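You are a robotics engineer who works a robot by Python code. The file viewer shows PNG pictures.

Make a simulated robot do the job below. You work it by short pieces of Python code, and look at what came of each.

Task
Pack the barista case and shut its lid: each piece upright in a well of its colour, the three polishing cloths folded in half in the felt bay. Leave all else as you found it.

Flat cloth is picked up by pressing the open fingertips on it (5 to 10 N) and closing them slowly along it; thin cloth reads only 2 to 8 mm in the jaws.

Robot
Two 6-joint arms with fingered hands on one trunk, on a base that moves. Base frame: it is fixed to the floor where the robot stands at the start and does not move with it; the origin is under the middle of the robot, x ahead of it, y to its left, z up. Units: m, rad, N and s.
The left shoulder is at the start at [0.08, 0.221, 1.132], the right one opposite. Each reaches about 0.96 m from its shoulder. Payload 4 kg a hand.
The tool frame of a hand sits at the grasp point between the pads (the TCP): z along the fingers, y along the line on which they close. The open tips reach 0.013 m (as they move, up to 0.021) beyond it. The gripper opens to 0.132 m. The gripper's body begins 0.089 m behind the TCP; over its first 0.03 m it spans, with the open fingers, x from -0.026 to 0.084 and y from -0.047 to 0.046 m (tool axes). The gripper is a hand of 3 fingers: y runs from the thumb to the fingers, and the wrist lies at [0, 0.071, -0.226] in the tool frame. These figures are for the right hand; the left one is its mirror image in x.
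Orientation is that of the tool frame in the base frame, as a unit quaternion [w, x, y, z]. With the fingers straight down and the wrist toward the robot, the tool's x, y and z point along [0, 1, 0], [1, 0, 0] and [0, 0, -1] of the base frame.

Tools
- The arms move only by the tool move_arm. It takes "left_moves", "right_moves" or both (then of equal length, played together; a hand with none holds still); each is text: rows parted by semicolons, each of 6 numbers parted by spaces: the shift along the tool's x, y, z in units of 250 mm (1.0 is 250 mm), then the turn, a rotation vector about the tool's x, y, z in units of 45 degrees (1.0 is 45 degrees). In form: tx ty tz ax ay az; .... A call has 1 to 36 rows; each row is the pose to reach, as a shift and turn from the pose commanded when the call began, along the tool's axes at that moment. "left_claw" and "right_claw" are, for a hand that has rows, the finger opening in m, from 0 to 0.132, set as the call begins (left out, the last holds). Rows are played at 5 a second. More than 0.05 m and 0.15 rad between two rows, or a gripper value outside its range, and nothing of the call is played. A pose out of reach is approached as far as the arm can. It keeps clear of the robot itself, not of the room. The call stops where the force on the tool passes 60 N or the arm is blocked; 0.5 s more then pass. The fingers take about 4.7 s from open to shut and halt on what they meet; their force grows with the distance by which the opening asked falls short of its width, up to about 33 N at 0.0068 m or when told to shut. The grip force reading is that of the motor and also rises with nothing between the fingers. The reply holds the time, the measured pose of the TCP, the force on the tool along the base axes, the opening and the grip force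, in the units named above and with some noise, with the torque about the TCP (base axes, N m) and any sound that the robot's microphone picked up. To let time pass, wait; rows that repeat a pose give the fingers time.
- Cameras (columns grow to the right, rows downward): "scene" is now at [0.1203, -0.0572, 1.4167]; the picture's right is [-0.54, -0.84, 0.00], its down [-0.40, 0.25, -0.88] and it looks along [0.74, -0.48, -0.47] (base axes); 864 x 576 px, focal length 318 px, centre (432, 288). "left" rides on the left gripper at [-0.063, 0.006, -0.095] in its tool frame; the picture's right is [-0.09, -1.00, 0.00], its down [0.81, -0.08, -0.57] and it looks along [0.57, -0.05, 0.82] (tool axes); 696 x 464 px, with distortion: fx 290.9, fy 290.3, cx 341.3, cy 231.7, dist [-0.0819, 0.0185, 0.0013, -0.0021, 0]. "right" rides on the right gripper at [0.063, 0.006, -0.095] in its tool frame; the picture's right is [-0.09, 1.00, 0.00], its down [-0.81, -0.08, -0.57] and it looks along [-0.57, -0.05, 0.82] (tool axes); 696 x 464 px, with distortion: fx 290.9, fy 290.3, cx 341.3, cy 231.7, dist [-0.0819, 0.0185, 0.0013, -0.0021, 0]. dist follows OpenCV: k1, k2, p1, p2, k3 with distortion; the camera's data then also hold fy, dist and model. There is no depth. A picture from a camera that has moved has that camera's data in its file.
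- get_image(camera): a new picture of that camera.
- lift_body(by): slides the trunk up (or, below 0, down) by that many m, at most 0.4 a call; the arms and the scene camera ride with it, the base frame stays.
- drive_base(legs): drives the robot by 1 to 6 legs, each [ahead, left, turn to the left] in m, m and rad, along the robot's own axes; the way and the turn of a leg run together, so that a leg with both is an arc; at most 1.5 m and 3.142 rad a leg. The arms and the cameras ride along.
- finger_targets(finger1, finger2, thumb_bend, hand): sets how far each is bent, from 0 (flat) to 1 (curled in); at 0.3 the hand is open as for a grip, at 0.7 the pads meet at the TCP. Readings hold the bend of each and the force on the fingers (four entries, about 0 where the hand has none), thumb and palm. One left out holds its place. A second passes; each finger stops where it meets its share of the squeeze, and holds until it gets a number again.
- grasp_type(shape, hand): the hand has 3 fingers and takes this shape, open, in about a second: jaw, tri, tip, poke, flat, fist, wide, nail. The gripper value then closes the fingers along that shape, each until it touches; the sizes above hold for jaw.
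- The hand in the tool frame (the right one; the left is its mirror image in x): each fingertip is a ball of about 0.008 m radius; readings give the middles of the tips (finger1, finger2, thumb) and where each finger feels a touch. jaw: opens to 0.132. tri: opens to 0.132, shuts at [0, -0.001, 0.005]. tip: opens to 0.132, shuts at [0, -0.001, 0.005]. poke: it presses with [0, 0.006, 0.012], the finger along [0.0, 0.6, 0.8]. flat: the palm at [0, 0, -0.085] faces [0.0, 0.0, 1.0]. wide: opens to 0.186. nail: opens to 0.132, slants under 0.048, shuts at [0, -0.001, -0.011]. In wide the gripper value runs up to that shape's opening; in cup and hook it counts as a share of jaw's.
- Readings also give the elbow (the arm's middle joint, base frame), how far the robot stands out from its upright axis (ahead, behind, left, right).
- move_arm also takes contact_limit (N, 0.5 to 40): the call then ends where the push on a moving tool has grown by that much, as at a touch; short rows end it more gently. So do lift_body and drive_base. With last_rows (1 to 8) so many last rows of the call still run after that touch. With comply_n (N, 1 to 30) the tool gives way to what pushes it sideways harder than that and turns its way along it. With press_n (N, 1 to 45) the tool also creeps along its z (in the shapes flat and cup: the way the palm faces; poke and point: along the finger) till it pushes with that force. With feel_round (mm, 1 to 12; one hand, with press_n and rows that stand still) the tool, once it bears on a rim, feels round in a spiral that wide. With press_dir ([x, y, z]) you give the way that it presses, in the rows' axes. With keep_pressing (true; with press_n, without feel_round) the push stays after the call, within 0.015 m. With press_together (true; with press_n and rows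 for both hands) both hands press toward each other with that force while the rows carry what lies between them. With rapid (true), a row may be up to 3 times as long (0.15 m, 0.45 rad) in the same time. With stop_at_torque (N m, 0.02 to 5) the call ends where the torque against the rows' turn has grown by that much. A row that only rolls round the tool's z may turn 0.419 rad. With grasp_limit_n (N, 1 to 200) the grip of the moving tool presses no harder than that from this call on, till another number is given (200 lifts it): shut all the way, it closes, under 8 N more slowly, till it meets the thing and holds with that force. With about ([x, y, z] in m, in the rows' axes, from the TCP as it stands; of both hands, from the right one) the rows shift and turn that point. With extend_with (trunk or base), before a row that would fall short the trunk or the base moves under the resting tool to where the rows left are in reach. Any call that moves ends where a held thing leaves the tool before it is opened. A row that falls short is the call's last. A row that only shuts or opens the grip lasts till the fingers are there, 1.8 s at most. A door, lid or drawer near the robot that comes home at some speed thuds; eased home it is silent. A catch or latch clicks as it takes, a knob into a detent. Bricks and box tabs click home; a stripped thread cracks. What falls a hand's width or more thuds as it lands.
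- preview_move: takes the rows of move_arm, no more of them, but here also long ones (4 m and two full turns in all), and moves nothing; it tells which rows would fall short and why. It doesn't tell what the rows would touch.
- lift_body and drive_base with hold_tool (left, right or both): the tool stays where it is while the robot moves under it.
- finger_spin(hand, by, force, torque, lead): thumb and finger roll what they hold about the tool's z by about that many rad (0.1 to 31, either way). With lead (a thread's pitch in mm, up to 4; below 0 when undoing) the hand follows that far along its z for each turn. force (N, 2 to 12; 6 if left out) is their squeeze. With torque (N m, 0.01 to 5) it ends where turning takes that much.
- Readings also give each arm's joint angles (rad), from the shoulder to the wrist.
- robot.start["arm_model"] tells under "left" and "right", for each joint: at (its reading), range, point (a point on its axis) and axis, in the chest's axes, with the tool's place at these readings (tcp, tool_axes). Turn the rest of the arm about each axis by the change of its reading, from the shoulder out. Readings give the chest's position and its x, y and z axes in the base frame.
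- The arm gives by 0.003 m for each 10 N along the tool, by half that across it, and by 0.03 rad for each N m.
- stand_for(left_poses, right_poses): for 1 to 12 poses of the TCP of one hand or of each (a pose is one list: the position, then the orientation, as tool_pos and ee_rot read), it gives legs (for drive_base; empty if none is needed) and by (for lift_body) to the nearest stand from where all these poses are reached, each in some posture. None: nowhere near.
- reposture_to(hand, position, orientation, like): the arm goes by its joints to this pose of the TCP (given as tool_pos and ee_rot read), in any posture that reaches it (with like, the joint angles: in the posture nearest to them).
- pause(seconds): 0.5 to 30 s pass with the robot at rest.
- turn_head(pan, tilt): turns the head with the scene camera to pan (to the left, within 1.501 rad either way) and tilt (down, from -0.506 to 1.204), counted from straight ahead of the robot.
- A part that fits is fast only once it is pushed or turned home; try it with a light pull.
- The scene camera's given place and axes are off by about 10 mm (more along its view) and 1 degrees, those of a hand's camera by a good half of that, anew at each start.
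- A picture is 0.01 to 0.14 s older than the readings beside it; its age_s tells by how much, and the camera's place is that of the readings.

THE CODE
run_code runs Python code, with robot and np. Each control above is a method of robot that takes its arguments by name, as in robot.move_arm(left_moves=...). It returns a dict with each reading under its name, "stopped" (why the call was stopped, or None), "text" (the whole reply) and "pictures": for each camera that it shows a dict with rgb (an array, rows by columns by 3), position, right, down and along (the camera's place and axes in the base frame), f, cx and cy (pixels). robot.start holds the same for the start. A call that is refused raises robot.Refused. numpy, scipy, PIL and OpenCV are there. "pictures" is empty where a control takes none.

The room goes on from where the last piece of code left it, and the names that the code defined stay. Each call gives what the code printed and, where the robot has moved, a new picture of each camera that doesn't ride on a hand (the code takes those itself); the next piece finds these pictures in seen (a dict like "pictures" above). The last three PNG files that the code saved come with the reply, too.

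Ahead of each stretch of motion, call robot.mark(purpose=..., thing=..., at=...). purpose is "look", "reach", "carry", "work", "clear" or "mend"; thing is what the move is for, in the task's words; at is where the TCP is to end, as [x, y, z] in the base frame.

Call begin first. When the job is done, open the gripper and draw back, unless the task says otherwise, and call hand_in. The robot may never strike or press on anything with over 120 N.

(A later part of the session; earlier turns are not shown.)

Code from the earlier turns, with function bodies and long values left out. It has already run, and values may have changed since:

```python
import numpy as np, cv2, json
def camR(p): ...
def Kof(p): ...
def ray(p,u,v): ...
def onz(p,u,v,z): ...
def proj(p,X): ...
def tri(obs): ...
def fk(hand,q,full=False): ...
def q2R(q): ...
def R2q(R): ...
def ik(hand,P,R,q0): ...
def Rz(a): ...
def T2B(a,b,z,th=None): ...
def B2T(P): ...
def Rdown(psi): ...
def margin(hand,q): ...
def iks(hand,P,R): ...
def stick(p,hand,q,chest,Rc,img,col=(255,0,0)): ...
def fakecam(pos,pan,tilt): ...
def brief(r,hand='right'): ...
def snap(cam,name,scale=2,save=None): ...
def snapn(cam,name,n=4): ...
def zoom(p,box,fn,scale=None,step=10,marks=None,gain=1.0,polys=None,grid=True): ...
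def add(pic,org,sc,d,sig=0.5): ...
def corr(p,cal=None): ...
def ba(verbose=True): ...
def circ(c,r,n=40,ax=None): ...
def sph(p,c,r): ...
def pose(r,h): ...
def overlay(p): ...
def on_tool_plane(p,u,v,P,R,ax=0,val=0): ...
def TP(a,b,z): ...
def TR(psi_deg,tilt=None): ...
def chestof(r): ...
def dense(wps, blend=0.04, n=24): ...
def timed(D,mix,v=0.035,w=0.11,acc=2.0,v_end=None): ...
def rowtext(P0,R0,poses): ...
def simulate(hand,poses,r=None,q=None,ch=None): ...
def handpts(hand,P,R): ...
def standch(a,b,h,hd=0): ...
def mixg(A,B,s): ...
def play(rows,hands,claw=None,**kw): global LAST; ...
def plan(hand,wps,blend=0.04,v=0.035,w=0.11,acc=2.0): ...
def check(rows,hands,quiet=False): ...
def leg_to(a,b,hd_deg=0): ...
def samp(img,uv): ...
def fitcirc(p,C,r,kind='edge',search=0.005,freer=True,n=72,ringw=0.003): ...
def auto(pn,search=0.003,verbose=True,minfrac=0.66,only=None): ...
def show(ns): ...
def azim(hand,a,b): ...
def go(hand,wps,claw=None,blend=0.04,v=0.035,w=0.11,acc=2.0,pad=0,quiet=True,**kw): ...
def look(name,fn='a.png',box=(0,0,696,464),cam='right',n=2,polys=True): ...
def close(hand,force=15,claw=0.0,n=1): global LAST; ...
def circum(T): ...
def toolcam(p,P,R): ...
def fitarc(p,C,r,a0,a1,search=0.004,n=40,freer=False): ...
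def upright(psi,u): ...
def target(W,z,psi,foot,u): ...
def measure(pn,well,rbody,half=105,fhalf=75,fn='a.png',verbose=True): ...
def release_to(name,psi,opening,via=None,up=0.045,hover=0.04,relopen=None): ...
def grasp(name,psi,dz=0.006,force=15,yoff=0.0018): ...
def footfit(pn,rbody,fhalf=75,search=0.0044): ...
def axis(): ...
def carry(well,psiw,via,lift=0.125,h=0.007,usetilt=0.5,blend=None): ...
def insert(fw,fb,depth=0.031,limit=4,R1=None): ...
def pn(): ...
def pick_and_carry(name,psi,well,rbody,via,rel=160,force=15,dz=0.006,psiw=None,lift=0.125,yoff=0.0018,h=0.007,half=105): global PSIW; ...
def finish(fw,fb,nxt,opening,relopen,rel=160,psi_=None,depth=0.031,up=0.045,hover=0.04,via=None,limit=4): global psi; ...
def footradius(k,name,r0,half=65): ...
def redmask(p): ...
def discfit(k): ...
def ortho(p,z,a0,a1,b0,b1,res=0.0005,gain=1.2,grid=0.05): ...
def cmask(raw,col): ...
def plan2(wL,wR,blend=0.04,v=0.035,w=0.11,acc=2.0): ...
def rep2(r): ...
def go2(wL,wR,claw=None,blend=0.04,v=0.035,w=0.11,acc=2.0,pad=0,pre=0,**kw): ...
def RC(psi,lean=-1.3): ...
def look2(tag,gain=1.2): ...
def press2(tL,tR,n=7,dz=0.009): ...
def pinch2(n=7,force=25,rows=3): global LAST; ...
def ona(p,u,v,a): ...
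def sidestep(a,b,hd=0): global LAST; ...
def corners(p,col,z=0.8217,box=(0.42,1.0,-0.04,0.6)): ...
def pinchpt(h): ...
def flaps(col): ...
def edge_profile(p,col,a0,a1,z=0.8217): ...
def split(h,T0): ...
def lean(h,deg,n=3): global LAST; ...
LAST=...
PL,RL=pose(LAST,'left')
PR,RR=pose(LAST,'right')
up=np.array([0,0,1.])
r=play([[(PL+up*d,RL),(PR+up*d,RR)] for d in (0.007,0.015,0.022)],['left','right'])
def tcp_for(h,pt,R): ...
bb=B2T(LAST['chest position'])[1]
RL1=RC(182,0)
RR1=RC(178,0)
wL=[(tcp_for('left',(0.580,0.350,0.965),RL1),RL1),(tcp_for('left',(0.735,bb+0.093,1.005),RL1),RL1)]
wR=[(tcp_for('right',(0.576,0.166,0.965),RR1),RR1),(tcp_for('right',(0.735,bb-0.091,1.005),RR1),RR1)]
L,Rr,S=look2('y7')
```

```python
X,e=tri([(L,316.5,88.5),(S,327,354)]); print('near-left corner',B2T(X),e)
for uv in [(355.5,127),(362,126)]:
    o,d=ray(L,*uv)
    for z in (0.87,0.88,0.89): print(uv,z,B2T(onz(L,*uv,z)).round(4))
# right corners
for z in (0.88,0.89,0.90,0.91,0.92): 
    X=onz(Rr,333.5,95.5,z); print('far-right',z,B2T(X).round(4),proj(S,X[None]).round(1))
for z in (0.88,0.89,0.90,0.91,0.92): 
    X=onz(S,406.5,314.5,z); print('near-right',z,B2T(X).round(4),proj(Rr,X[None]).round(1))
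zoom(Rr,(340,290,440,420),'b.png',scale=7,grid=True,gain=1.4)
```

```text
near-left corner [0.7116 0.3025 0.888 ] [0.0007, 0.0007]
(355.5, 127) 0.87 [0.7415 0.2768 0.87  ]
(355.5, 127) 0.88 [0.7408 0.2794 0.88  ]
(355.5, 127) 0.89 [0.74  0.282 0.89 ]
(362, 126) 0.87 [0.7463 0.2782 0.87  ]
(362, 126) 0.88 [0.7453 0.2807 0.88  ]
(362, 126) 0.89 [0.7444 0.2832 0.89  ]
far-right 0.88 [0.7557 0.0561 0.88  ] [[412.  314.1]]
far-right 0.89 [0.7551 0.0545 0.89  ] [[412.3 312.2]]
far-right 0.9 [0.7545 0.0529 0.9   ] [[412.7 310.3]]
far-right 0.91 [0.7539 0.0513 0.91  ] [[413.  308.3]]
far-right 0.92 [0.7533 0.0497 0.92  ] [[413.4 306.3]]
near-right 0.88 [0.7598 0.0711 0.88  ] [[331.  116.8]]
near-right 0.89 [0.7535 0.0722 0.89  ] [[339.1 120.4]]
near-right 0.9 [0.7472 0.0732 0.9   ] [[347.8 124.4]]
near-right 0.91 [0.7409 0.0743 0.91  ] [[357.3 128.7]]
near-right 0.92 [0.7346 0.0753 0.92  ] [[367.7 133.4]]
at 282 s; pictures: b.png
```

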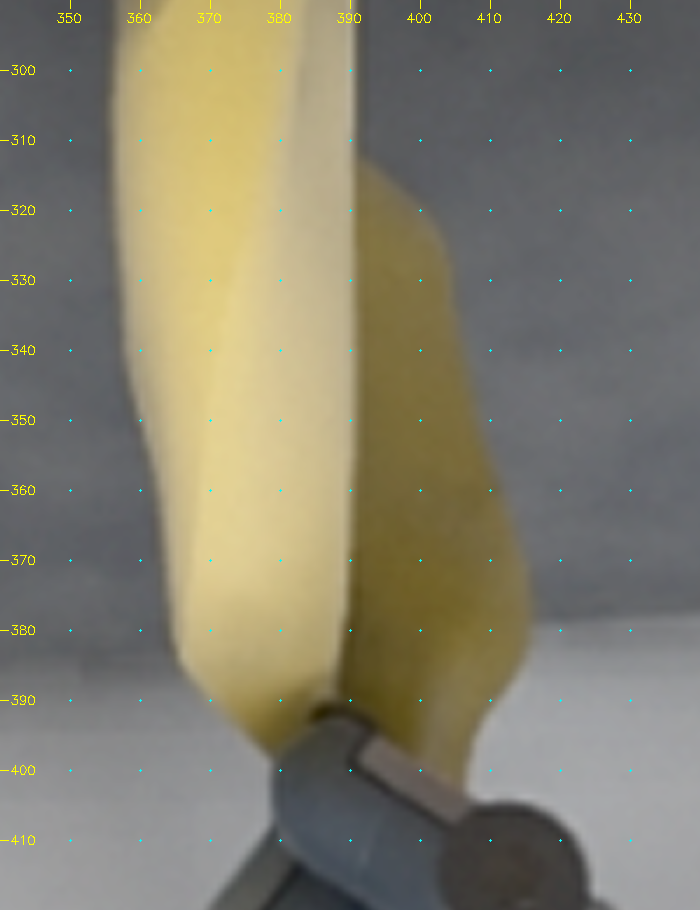

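```python
robot.mark(purpose='carry',thing='yellow polishing cloth',at=list(map(float,TP(0.735,-0.063,1.005))))
sidestep(0.172,-0.150)
L,Rr,S=look2('y8'); print(B2T(pinchpt('left')[0]),B2T(pinchpt('right')[0]))
```

```text
base [ 0.1799 -0.1421  1.4117] [0.1279, -0.1866, -0.283] [0.63, 0.29, 0.31, 0.31]
t 285.1 stop None {}
  left [ 0.7417 -0.0492  1.0056] F [1.4, 1.4, 0.1] w 0.0027 gf 25.2 ff [0.0, 0.1, 0.0, 0.1, 0.0, 0.0] q [-0.31  0.26  1.94 -0.22 -1.54 -2.87]
  right [ 0.7577 -0.234   1.0067] F [0.2, 0.7, 1.2] w 0.0058 gf 24.9 ff [0.0, 0.0, 0.0, 0.0, 0.0, 0.1] q [-0.3   0.3   1.9  -0.22 -1.52 -2.87]
[ 0.7456 -0.0489  1.0049] [ 0.7452 -0.2333  1.0054]
at 285 s; pictures: scene, a.png
```

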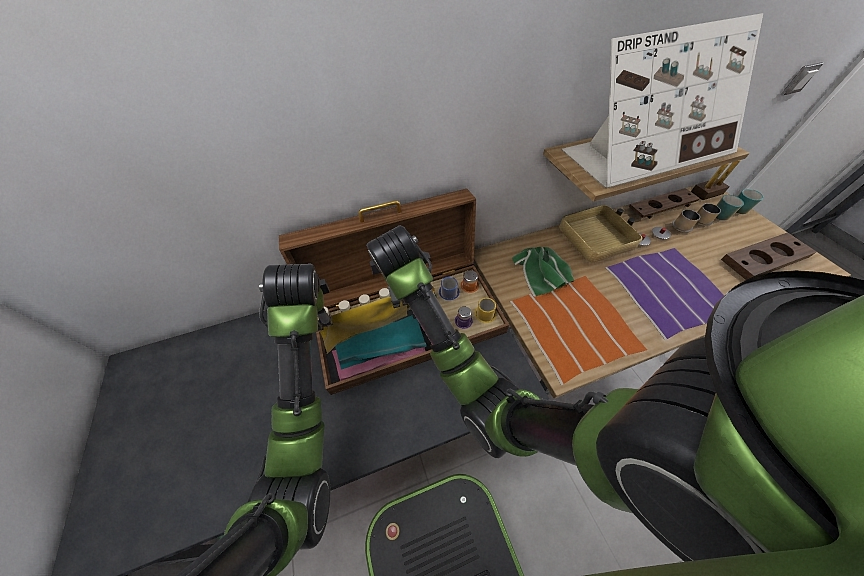

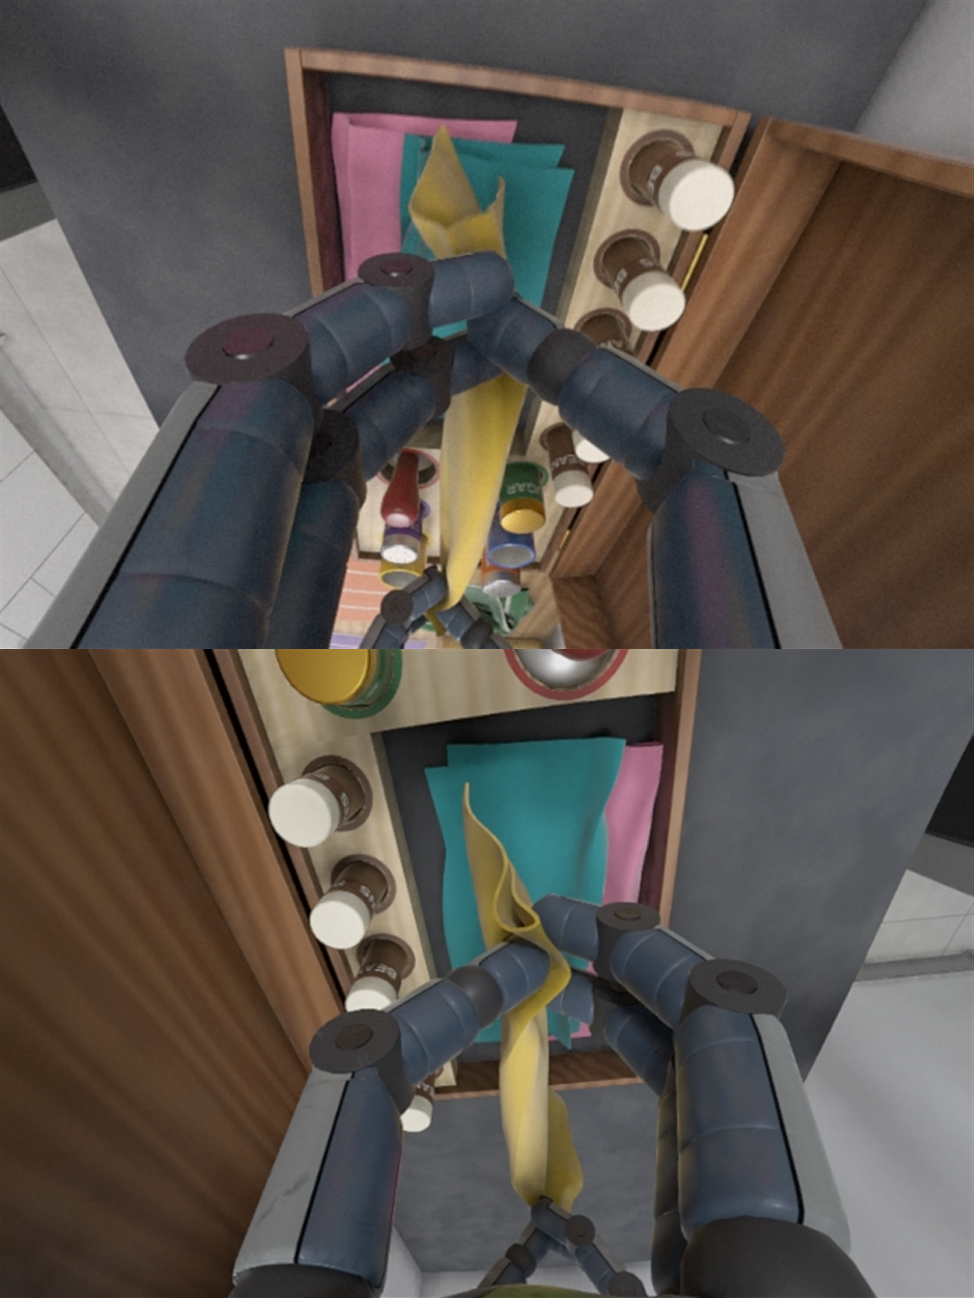

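```python
bL,bR=-0.057,-0.241
def W(h,pts):
    out=[]
    for a,z,ln in pts:
        R=RC(182 if h=='left' else 178,ln); out.append((tcp_for(h,(a,bL if h=='left' else bR,z),R),R))
    return out
robot.mark(purpose='carry',thing='yellow polishing cloth',at=list(map(float,W('left',[(0.697,0.878,14)])[0][0])))
go2(W('left',[(0.797,0.980,0),(0.795,0.958,0),(0.770,0.942,3),(0.752,0.928,6)]),W('right',[(0.783,0.974,0),(0.782,0.948,0),(0.765,0.934,3),(0.750,0.920,6)]),blend=0.008,v=0.014)
L,Rr,S=look2('y9'); print(B2T(pinchpt('left')[0]),B2T(pinchpt('right')[0]))
```

```text
t 288.4 stop None {}
  left [ 0.7482 -0.0563  0.928 ] F [2.0, 1.3, 0.0] w 0.0027 gf 25.0 ff [0.0, 0.0, 0.1, 0.0, 0.0, 0.1] q [-0.34  0.14  1.84 -0.28 -1.22 -2.78]
  right [ 0.7624 -0.2409  0.923 ] F [0.4, 1.2, 0.7] w 0.0058 gf 25.3 ff [0.0, 0.0, 0.0, 0.0, 0.0, 0.1] q [-0.29  0.16  1.8  -0.26 -1.19 -2.81]
[ 0.7522 -0.056   0.9277] [ 0.7501 -0.2403  0.9205]
at 289 s; pictures: scene, a.png
```

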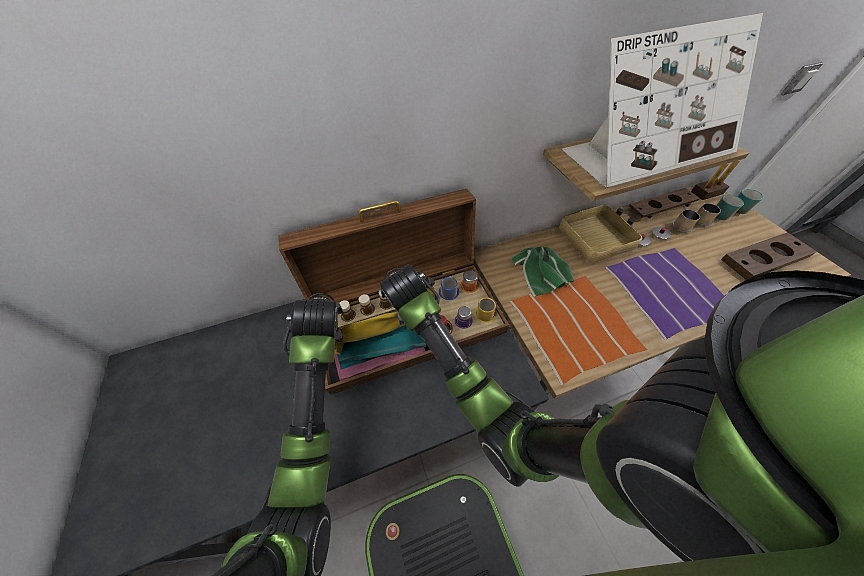

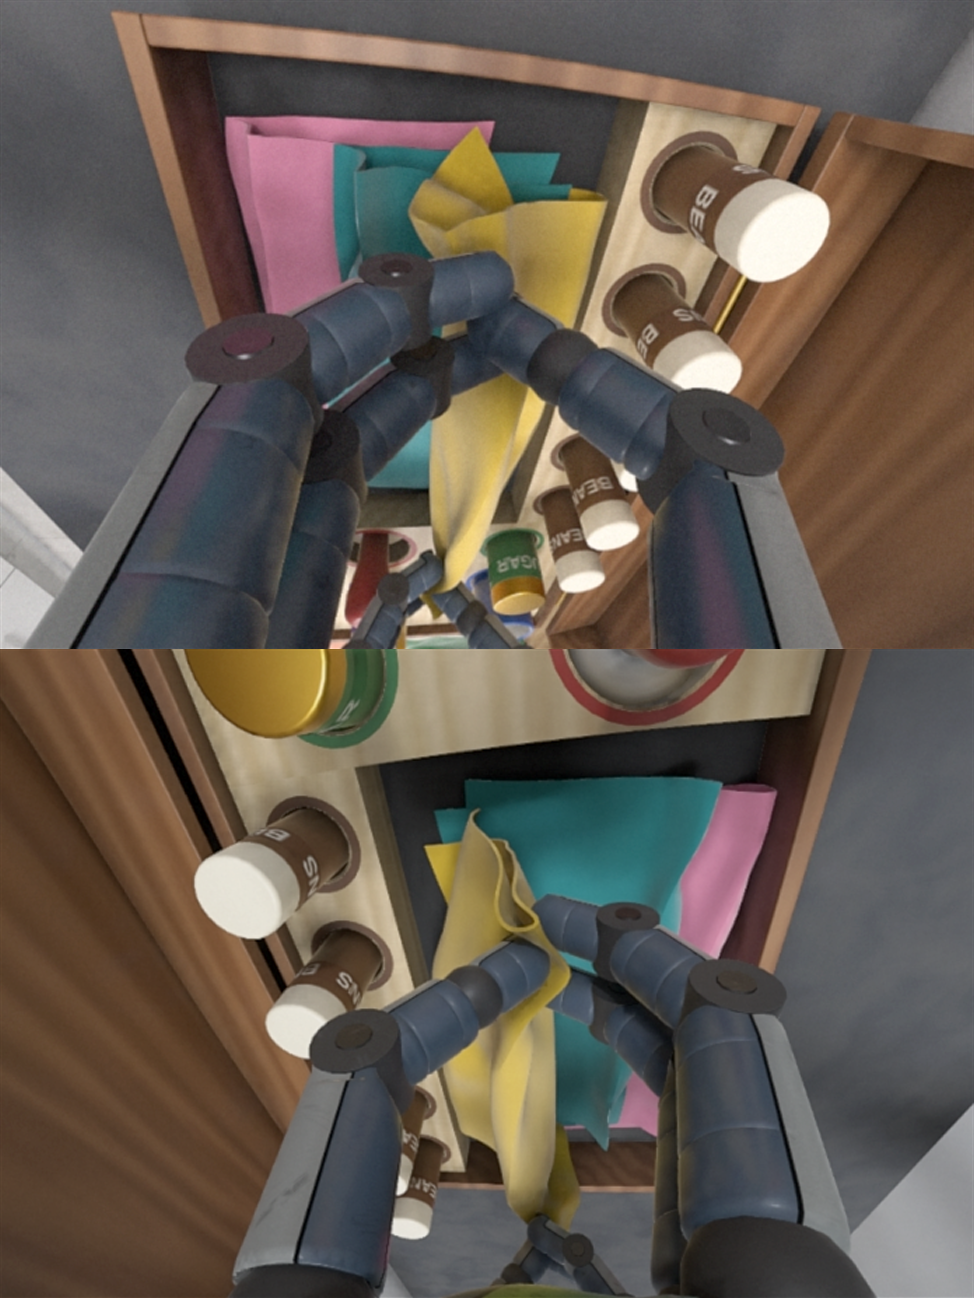

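```python
zoom(L,(220,60,460,260),'b.png',scale=5,grid=True,gain=1.4); zoom(Rr,(280,90,450,420),'c.png',scale=3.4,grid=True,gain=1.4); zoom(S,(310,290,440,390),'d.png',scale=8,grid=True,gain=1.5)
print('nearL',B2T(onz(L,340.5,90,0.834)),'farL',B2T(onz(L,433,145,0.834)),B2T(onz(L,428,137,0.834)),'nearR',B2T(onz(Rr,304,139.5,0.834)))
```

```text
nearL [ 0.7535 -0.0237  0.834 ] farL [ 0.8193 -0.0504  0.834 ] [ 0.8142 -0.0455  0.834 ] nearR [ 0.801  -0.2553  0.834 ]
at 289 s; pictures: b.png, c.png, d.png
```

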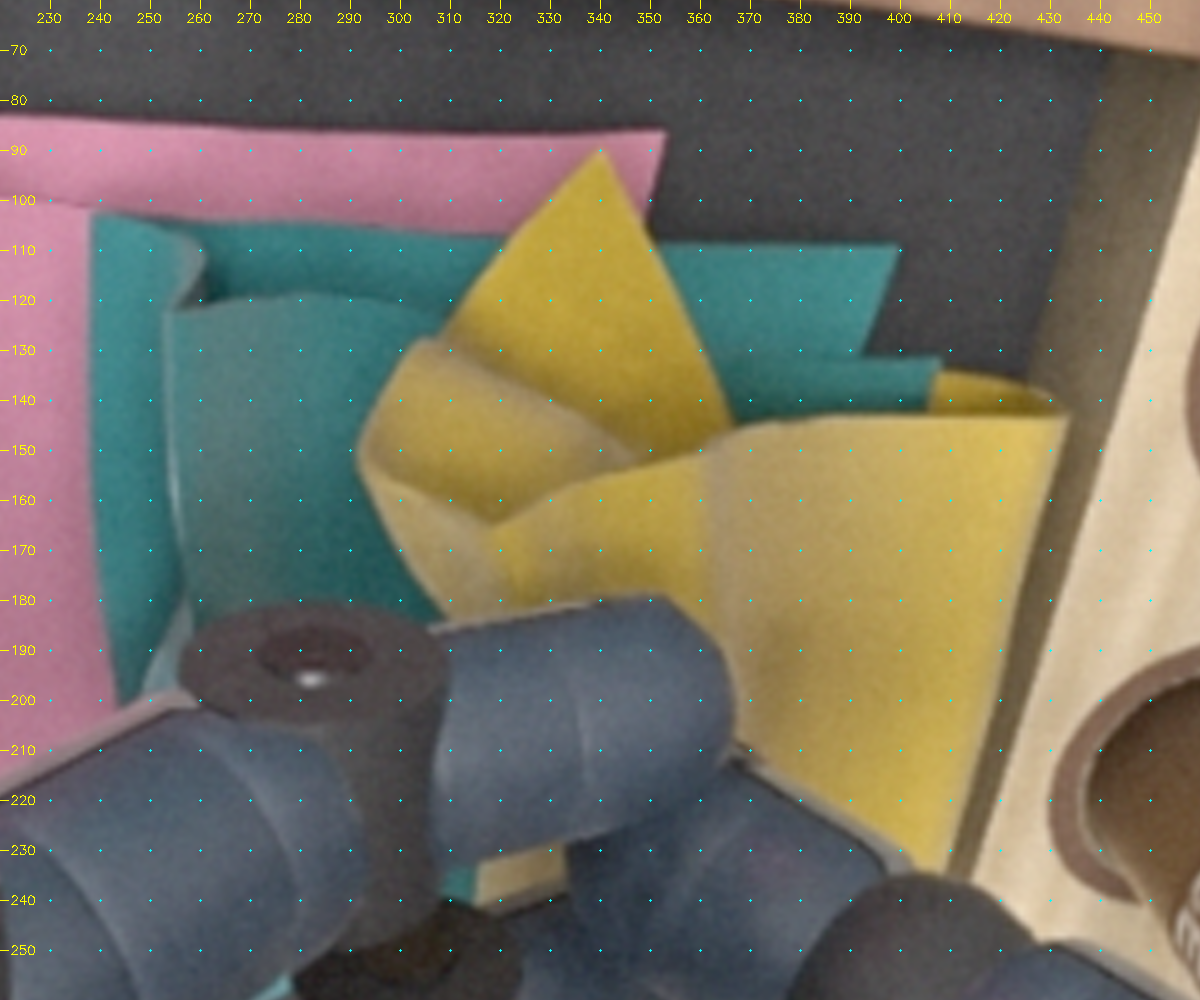

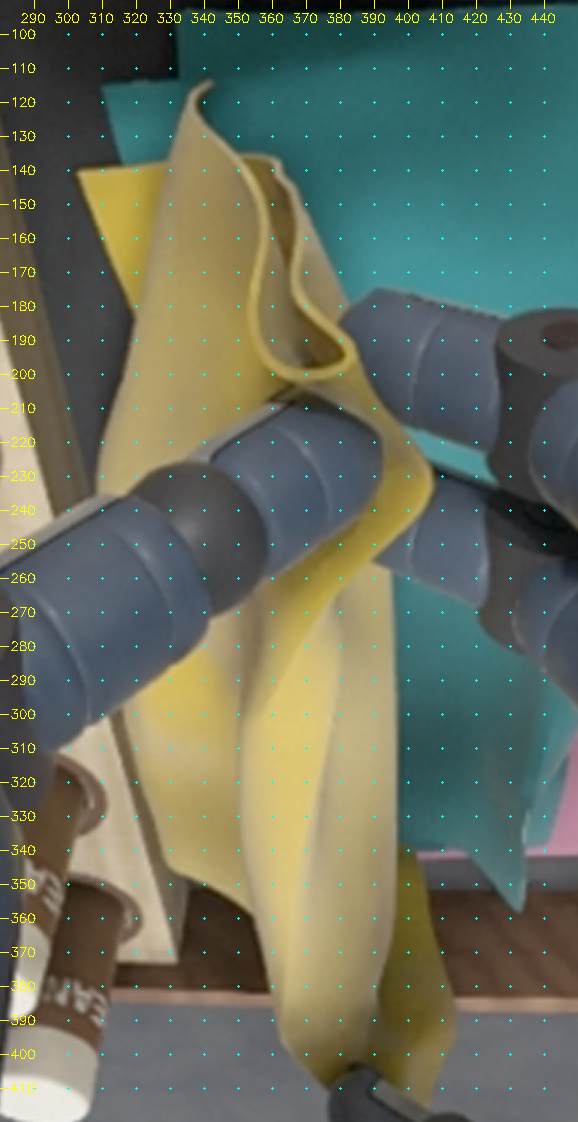

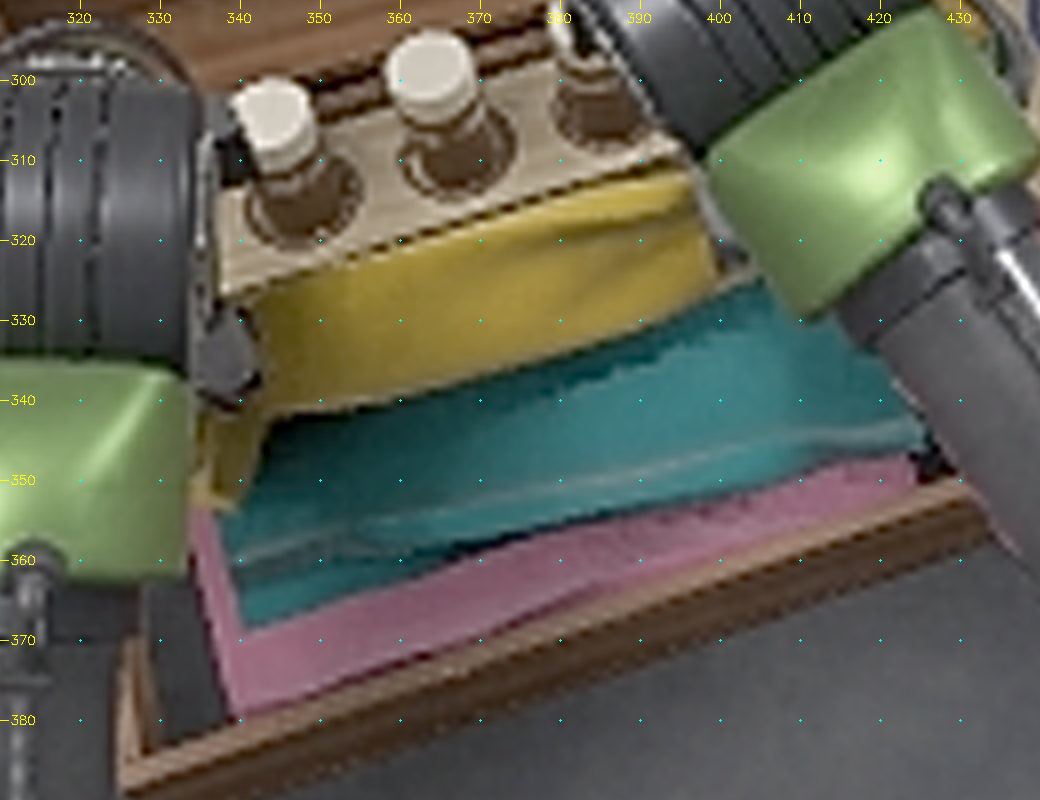

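```python
bL,bR=-0.060,-0.241
robot.mark(purpose='mend',thing='yellow polishing cloth',at=list(map(float,W('left',[(0.808,0.972,18)])[0][0])))
go2(W('left',[(0.772,0.962,10),(0.808,0.972,18)]),W('right',[(0.768,0.948,4),(0.785,0.960,2)]),blend=0.015,v=0.016,pad=1)
L,Rr,S=look2('y10'); print(B2T(pinchpt('left')[0]),B2T(pinchpt('right')[0]))
zoom(L,(240,60,480,260),'b.png',scale=5,grid=True,gain=1.4); zoom(S,(300,270,440,390),'d.png',scale=8,grid=True,gain=1.5)
```

```text
t 290.7 stop None {}
  left [ 0.8037 -0.0605  0.9716] F [1.9, 1.7, -0.3] w 0.0027 gf 24.8 ff [0.1, 0.0, 0.0, 0.1, 0.1, 0.0] q [-0.34  0.19  1.83 -0.36 -1.07 -2.75]
  right [ 0.7971 -0.2417  0.9618] F [-0.5, -0.2, 0.3] w 0.0058 gf 25.1 ff [0.1, 0.1, 0.1, 0.1, 0.0, 0.0] q [-0.26  0.31  1.72 -0.21 -1.32 -2.87]
[ 0.8076 -0.0602  0.9722] [ 0.7846 -0.241   0.9601]
at 291 s; pictures: scene, a.png, b.png, d.png
```

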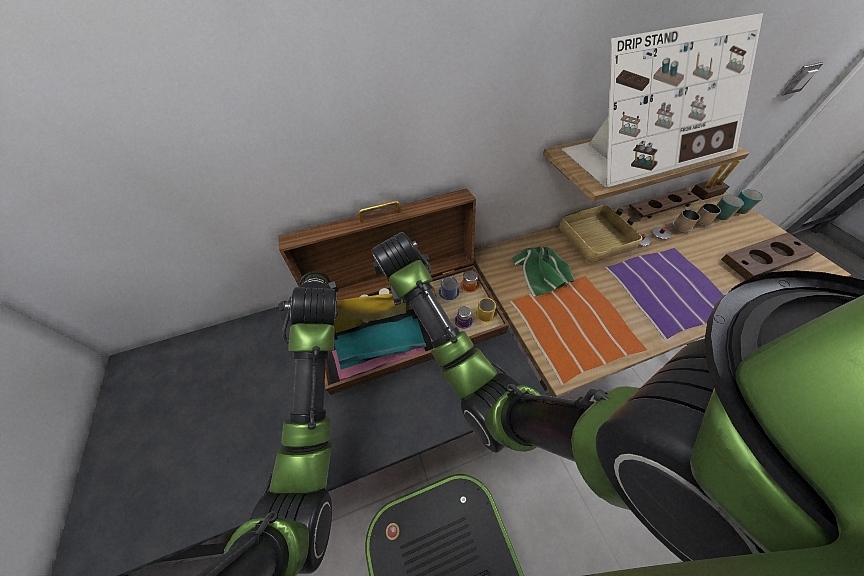

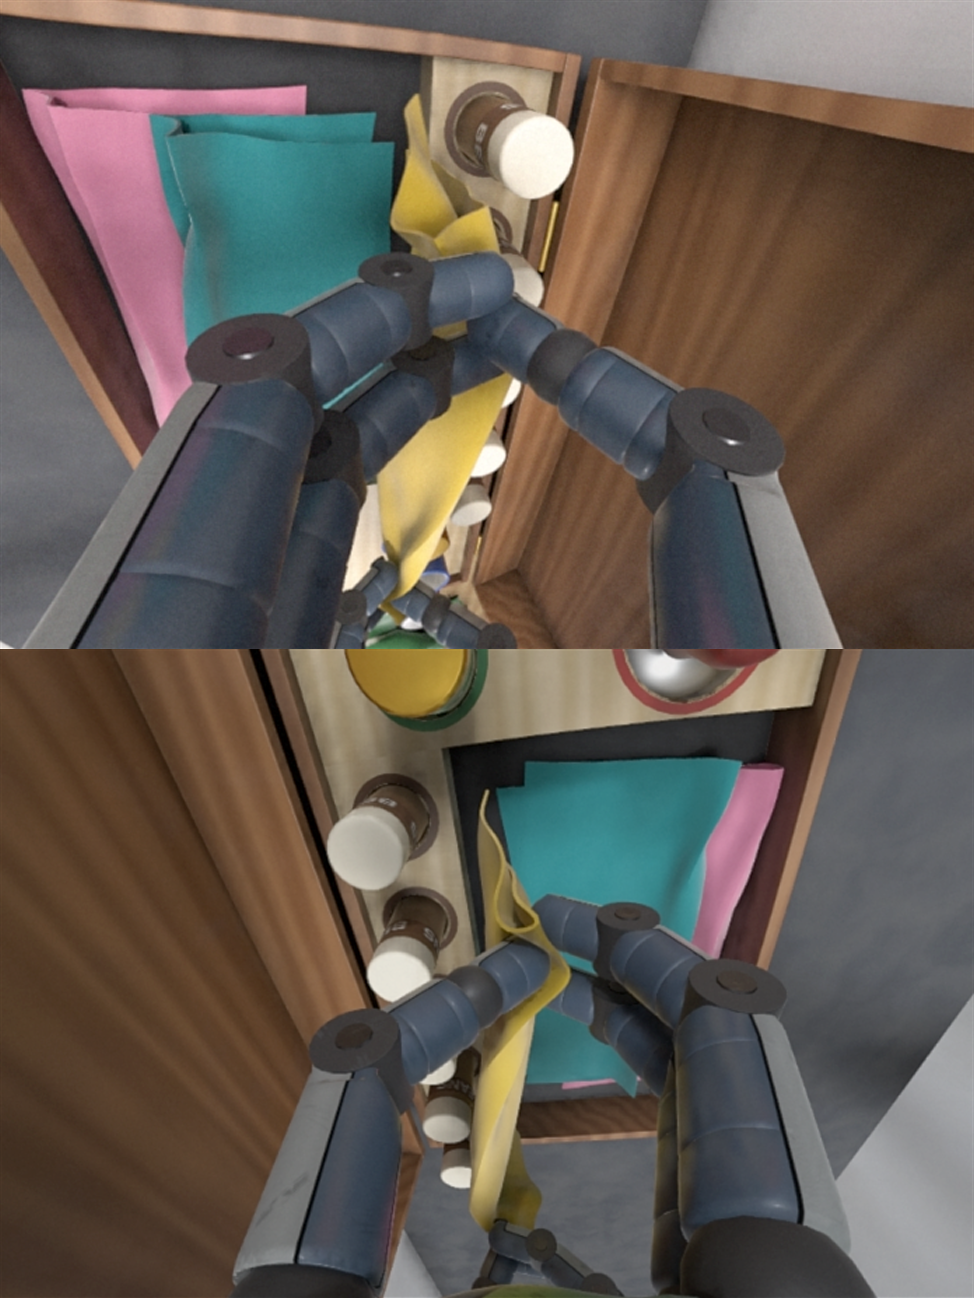

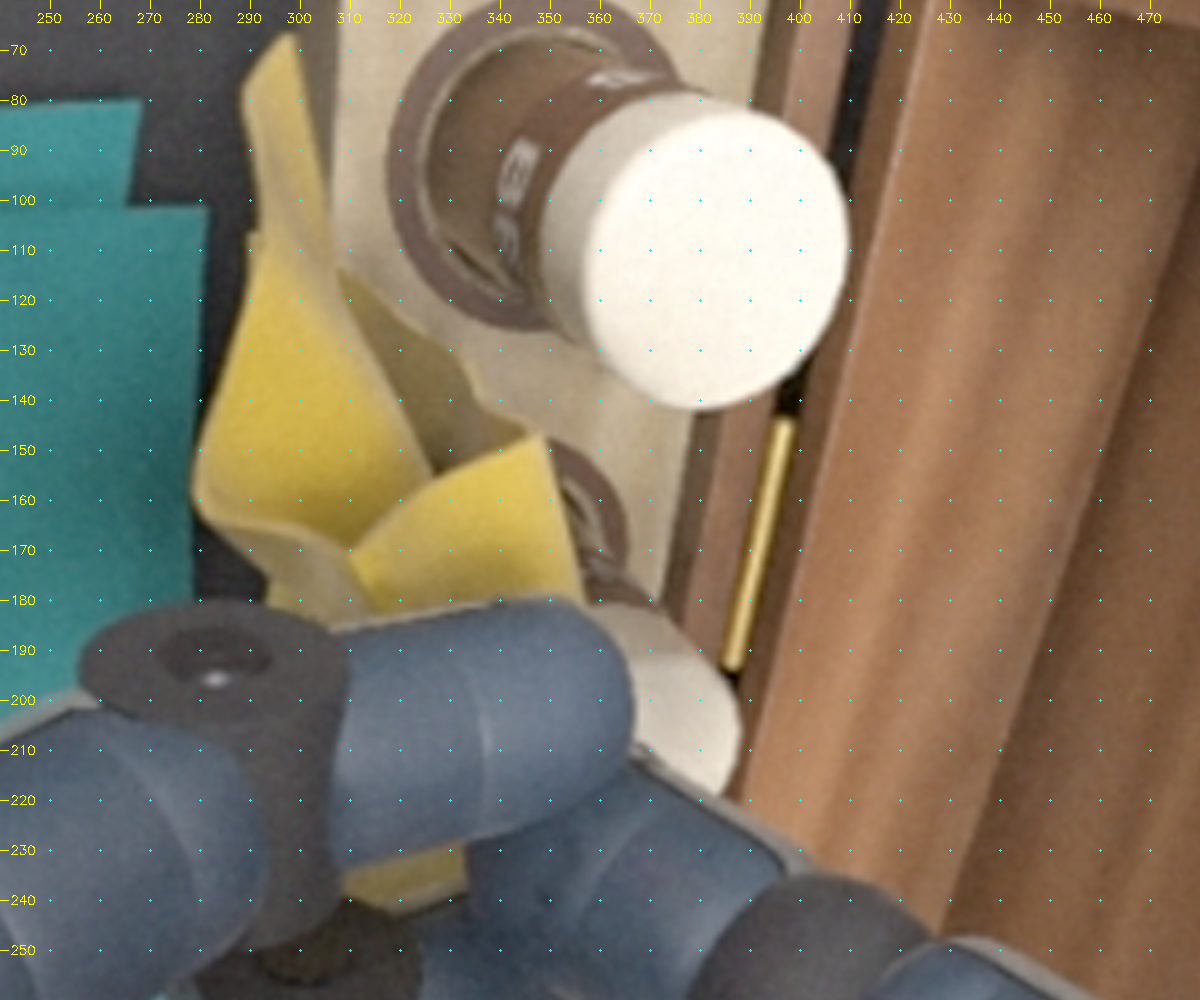

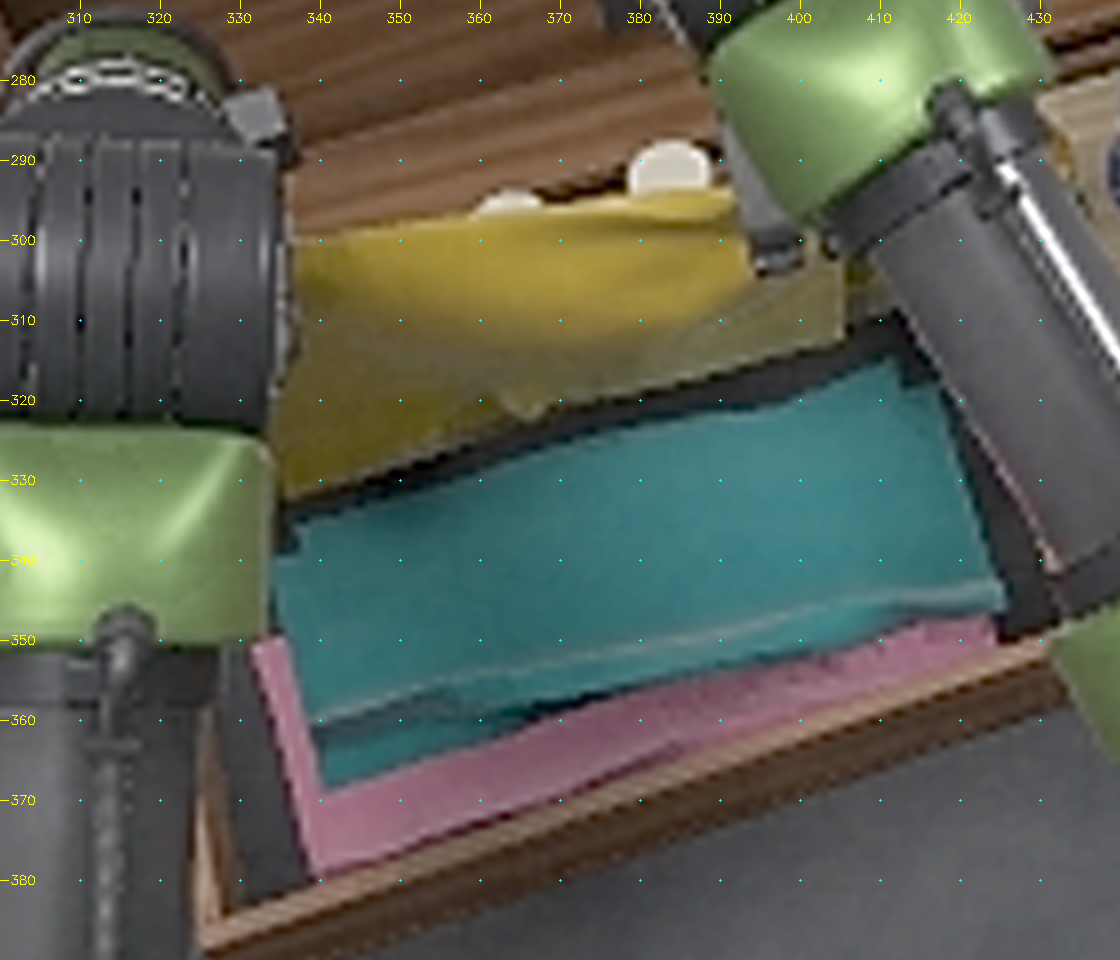

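```python
print(B2T(onz(L,297,67,0.855)),B2T(onz(L,290,107,0.845)))
robot.mark(purpose='carry',thing='yellow polishing cloth',at=list(map(float,W('left',[(0.690,0.879,22)])[0][0])))
go2(W('left',[(0.790,0.951,21),(0.762,0.943,22),(0.735,0.929,22),(0.716,0.913,22)]),W('right',[(0.782,0.947,3),(0.762,0.934,5),(0.742,0.919,8),(0.726,0.904,10)]),blend=0.008,v=0.013)
L,Rr,S=look2('y11'); print(B2T(pinchpt('left')[0]),B2T(pinchpt('right')[0]))
```

```text
[ 0.8076 -0.0193  0.855 ] [ 0.8058 -0.0457  0.845 ]
t 293.8 stop None {}
  left [ 0.7123 -0.0601  0.9124] F [2.8, 1.7, -0.3] w 0.0027 gf 25.5 ff [0.0, 0.0, 0.1, 0.0, 0.0, 0.0] q [-0.45 -0.11  1.96 -0.55 -0.9  -2.54]
  right [ 0.7381 -0.2409  0.9068] F [-0.2, 0.1, 1.1] w 0.0058 gf 24.9 ff [0.0, 0.0, 0.0, 0.0, 0.0, 0.0] q [-0.32  0.05  1.86 -0.3  -1.09 -2.77]
[ 0.7161 -0.0598  0.9132] [ 0.7254 -0.2402  0.9034]
at 294 s; pictures: scene, a.png
```

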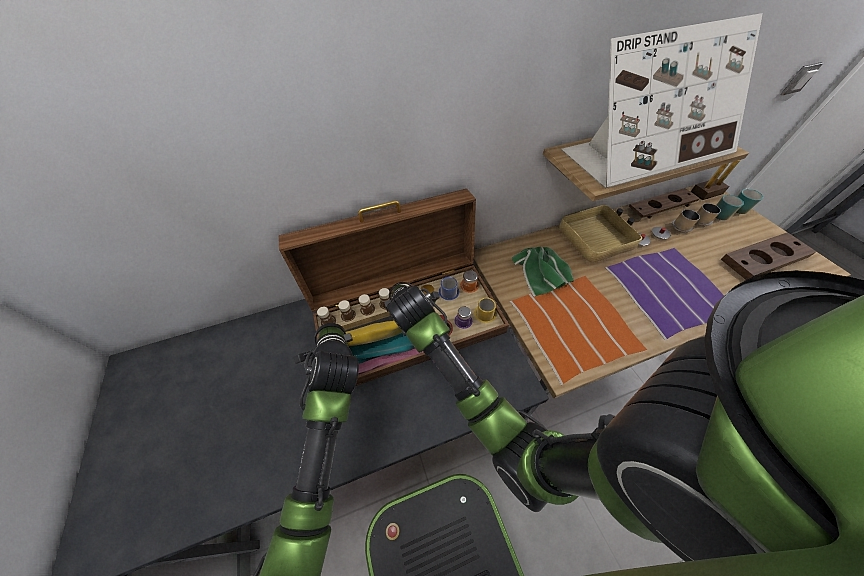

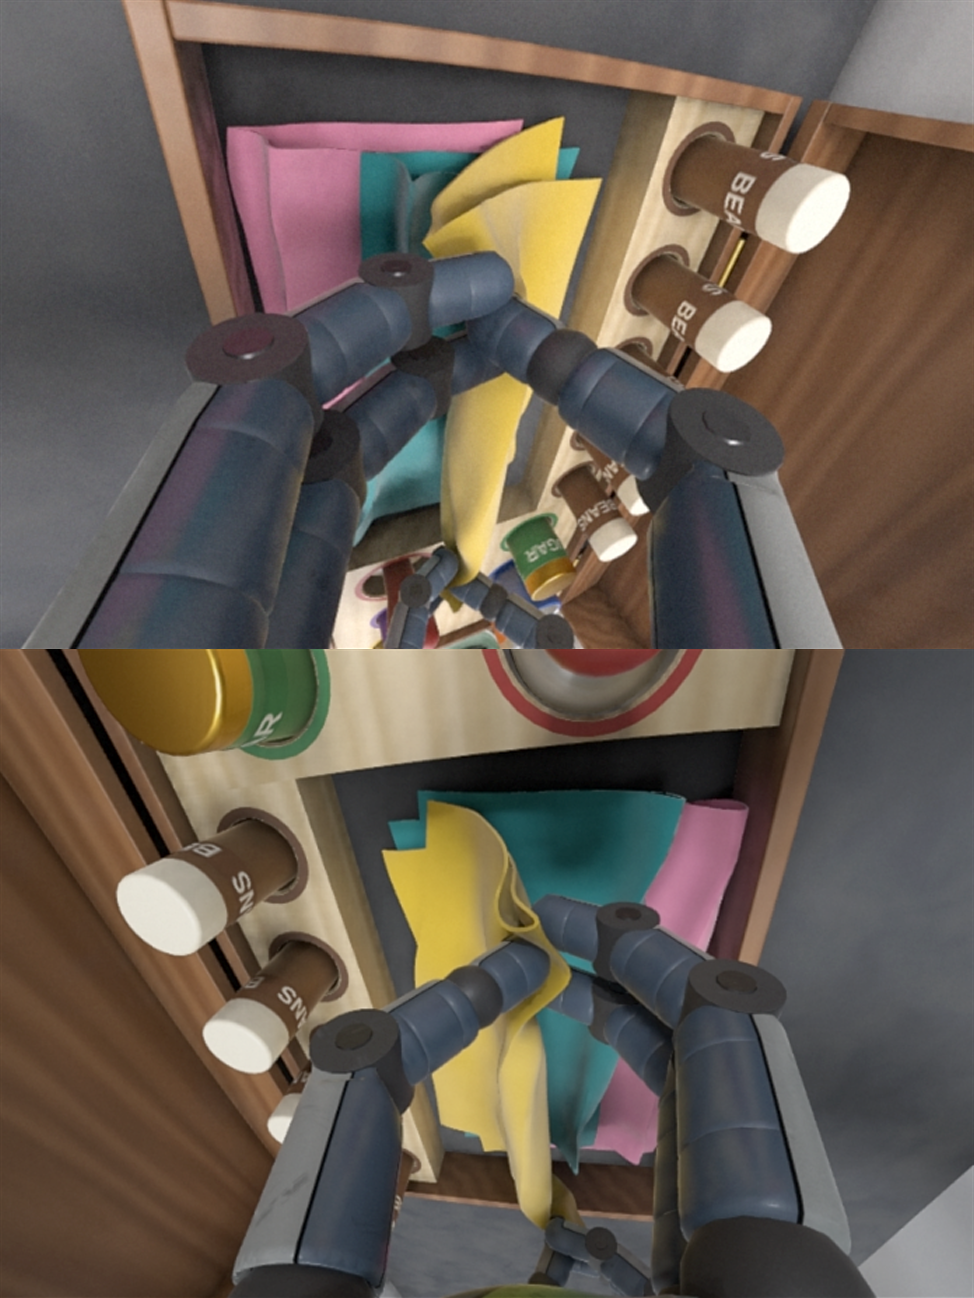

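```python
c=dict(nL=onz(L,402,84,0.834),fL=onz(L,429,127,0.835),nR=onz(Rr,273,143.5,0.834),fR=onz(Rr,305,108,0.836))
for k,v in c.items(): print(k,B2T(v).round(4))
print(np.linalg.norm(c['nL']-c['fL']),np.linalg.norm(c['nR']-c['fR']))
go2(W('left',[(0.700,0.896,22),(0.690,0.881,20)]),W('right',[(0.713,0.890,12),(0.703,0.878,14)]),blend=0.008,v=0.012,contact_limit=6)
L,Rr,S=look2('y12'); print(B2T(pinchpt('left')[0]),B2T(pinchpt('right')[0]))
```

```text
nL [ 0.7778 -0.0188  0.834 ]
fL [ 0.8052 -0.0431  0.835 ]
nR [ 0.7997 -0.258   0.834 ]
fR [ 0.7732 -0.2782  0.836 ]
0.03656287278287212 0.03337642156463574
t 296.1 stop None {}
  left [ 0.6865 -0.0601  0.8807] F [2.2, 1.2, -0.2] w 0.0027 gf 24.8 ff [0.0, 0.1, 0.0, 0.1, 0.1, 0.0] q [-0.48 -0.16  1.94 -0.58 -0.88 -2.48]
  right [ 0.7155 -0.242   0.8832] F [0.3, 0.2, 0.2] w 0.0054 gf 24.9 ff [0.1, 0.0, 0.0, 0.1, 0.0, 0.1] q [-0.35 -0.06  1.89 -0.38 -0.96 -2.68]
[ 0.6904 -0.0598  0.8814] [ 0.7031 -0.2414  0.8789]
at 296 s; pictures: scene, a.png
```

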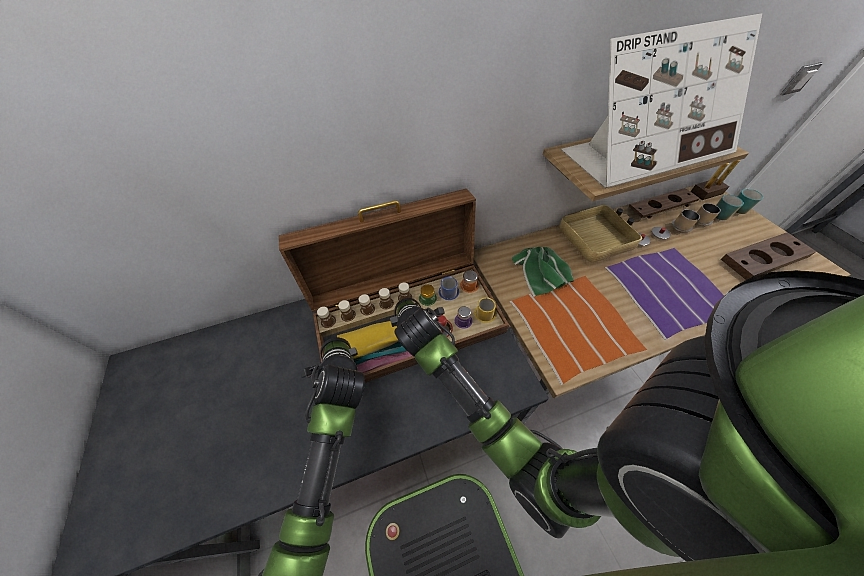

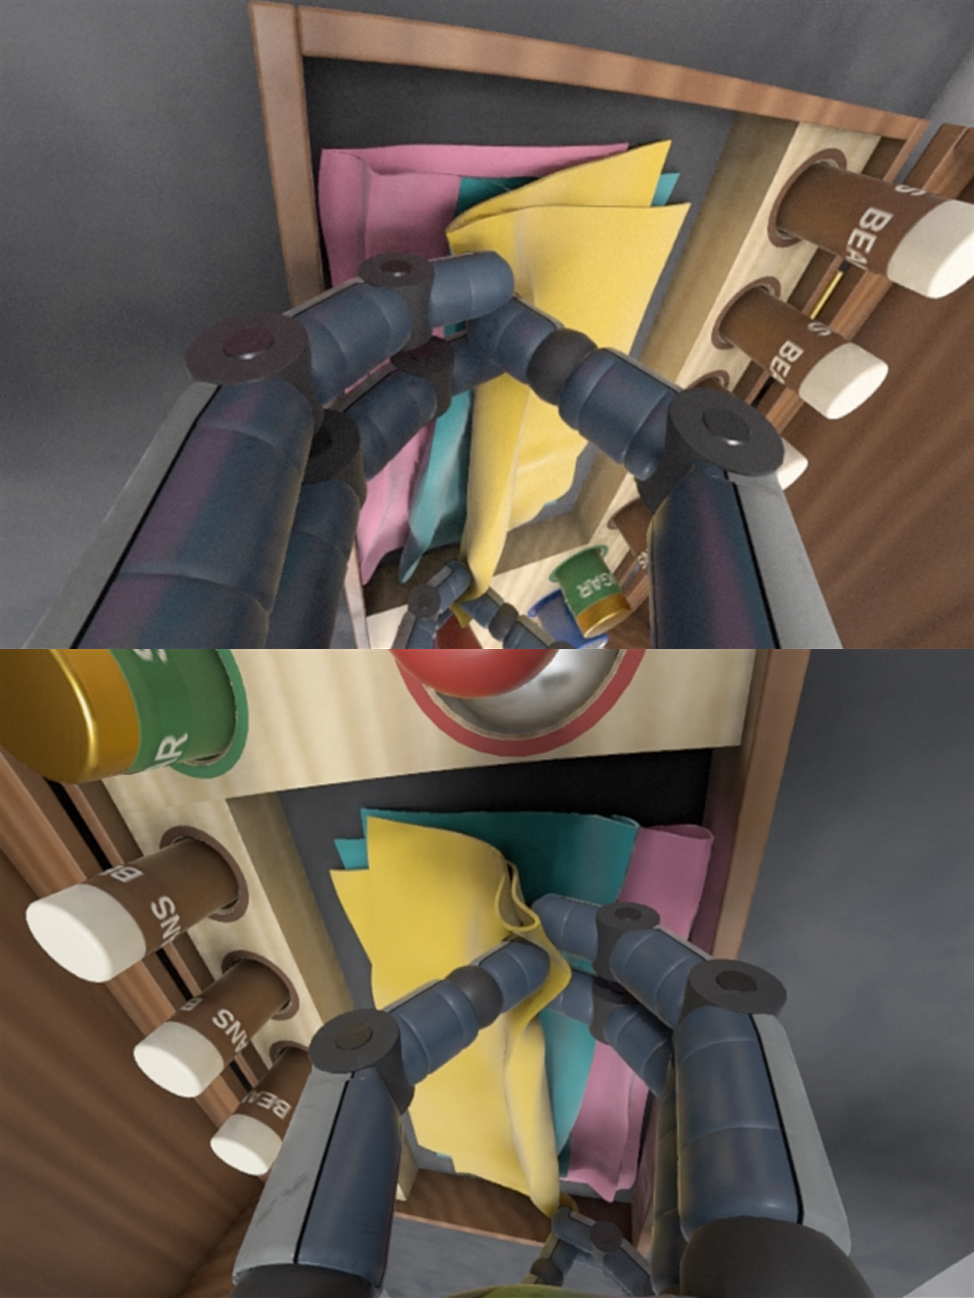

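```python
c=dict(nL=onz(L,670/1.4,140/1.4,0.835),fL=onz(L,692/1.4,203/1.4,0.836),nR=onz(Rr,330/1.4,(870-649)/1.4,0.834),fR=onz(Rr,368/1.4,(817-649)/1.4,0.835))
for k,v in c.items(): print(k,B2T(v).round(4))
print(np.linalg.norm(c['nL']-c['fL']),np.linalg.norm(c['nR']-c['fR']))
for h in ['left','right']:
    P,R=pose(LAST,h)
    print(h,[B2T(P+R@np.array(t)).round(4) for t in LAST[h+'_fingertips']])
zoom(L,(300,80,520,260),'b.png',scale=5,grid=True,gain=1.2); zoom(Rr,(220,100,440,410),'c.png',scale=3.5,grid=True,gain=1.2)
```

```text
nL [ 0.7768 -0.0181  0.835 ]
fL [ 0.8   -0.042  0.836]
nR [ 0.7994 -0.2575  0.834 ]
fR [ 0.7734 -0.2789  0.835 ]
0.03329820426569726 0.033738921935611475
left [array([ 0.6865, -0.0481,  0.8801]), array([ 0.6911, -0.0713,  0.8784]), array([ 0.692 , -0.0599,  0.8835])]
right [array([ 0.6984, -0.2538,  0.8747]), array([ 0.6994, -0.2294,  0.8761]), array([ 0.7073, -0.2412,  0.8824])]
at 296 s; pictures: b.png, c.png
```

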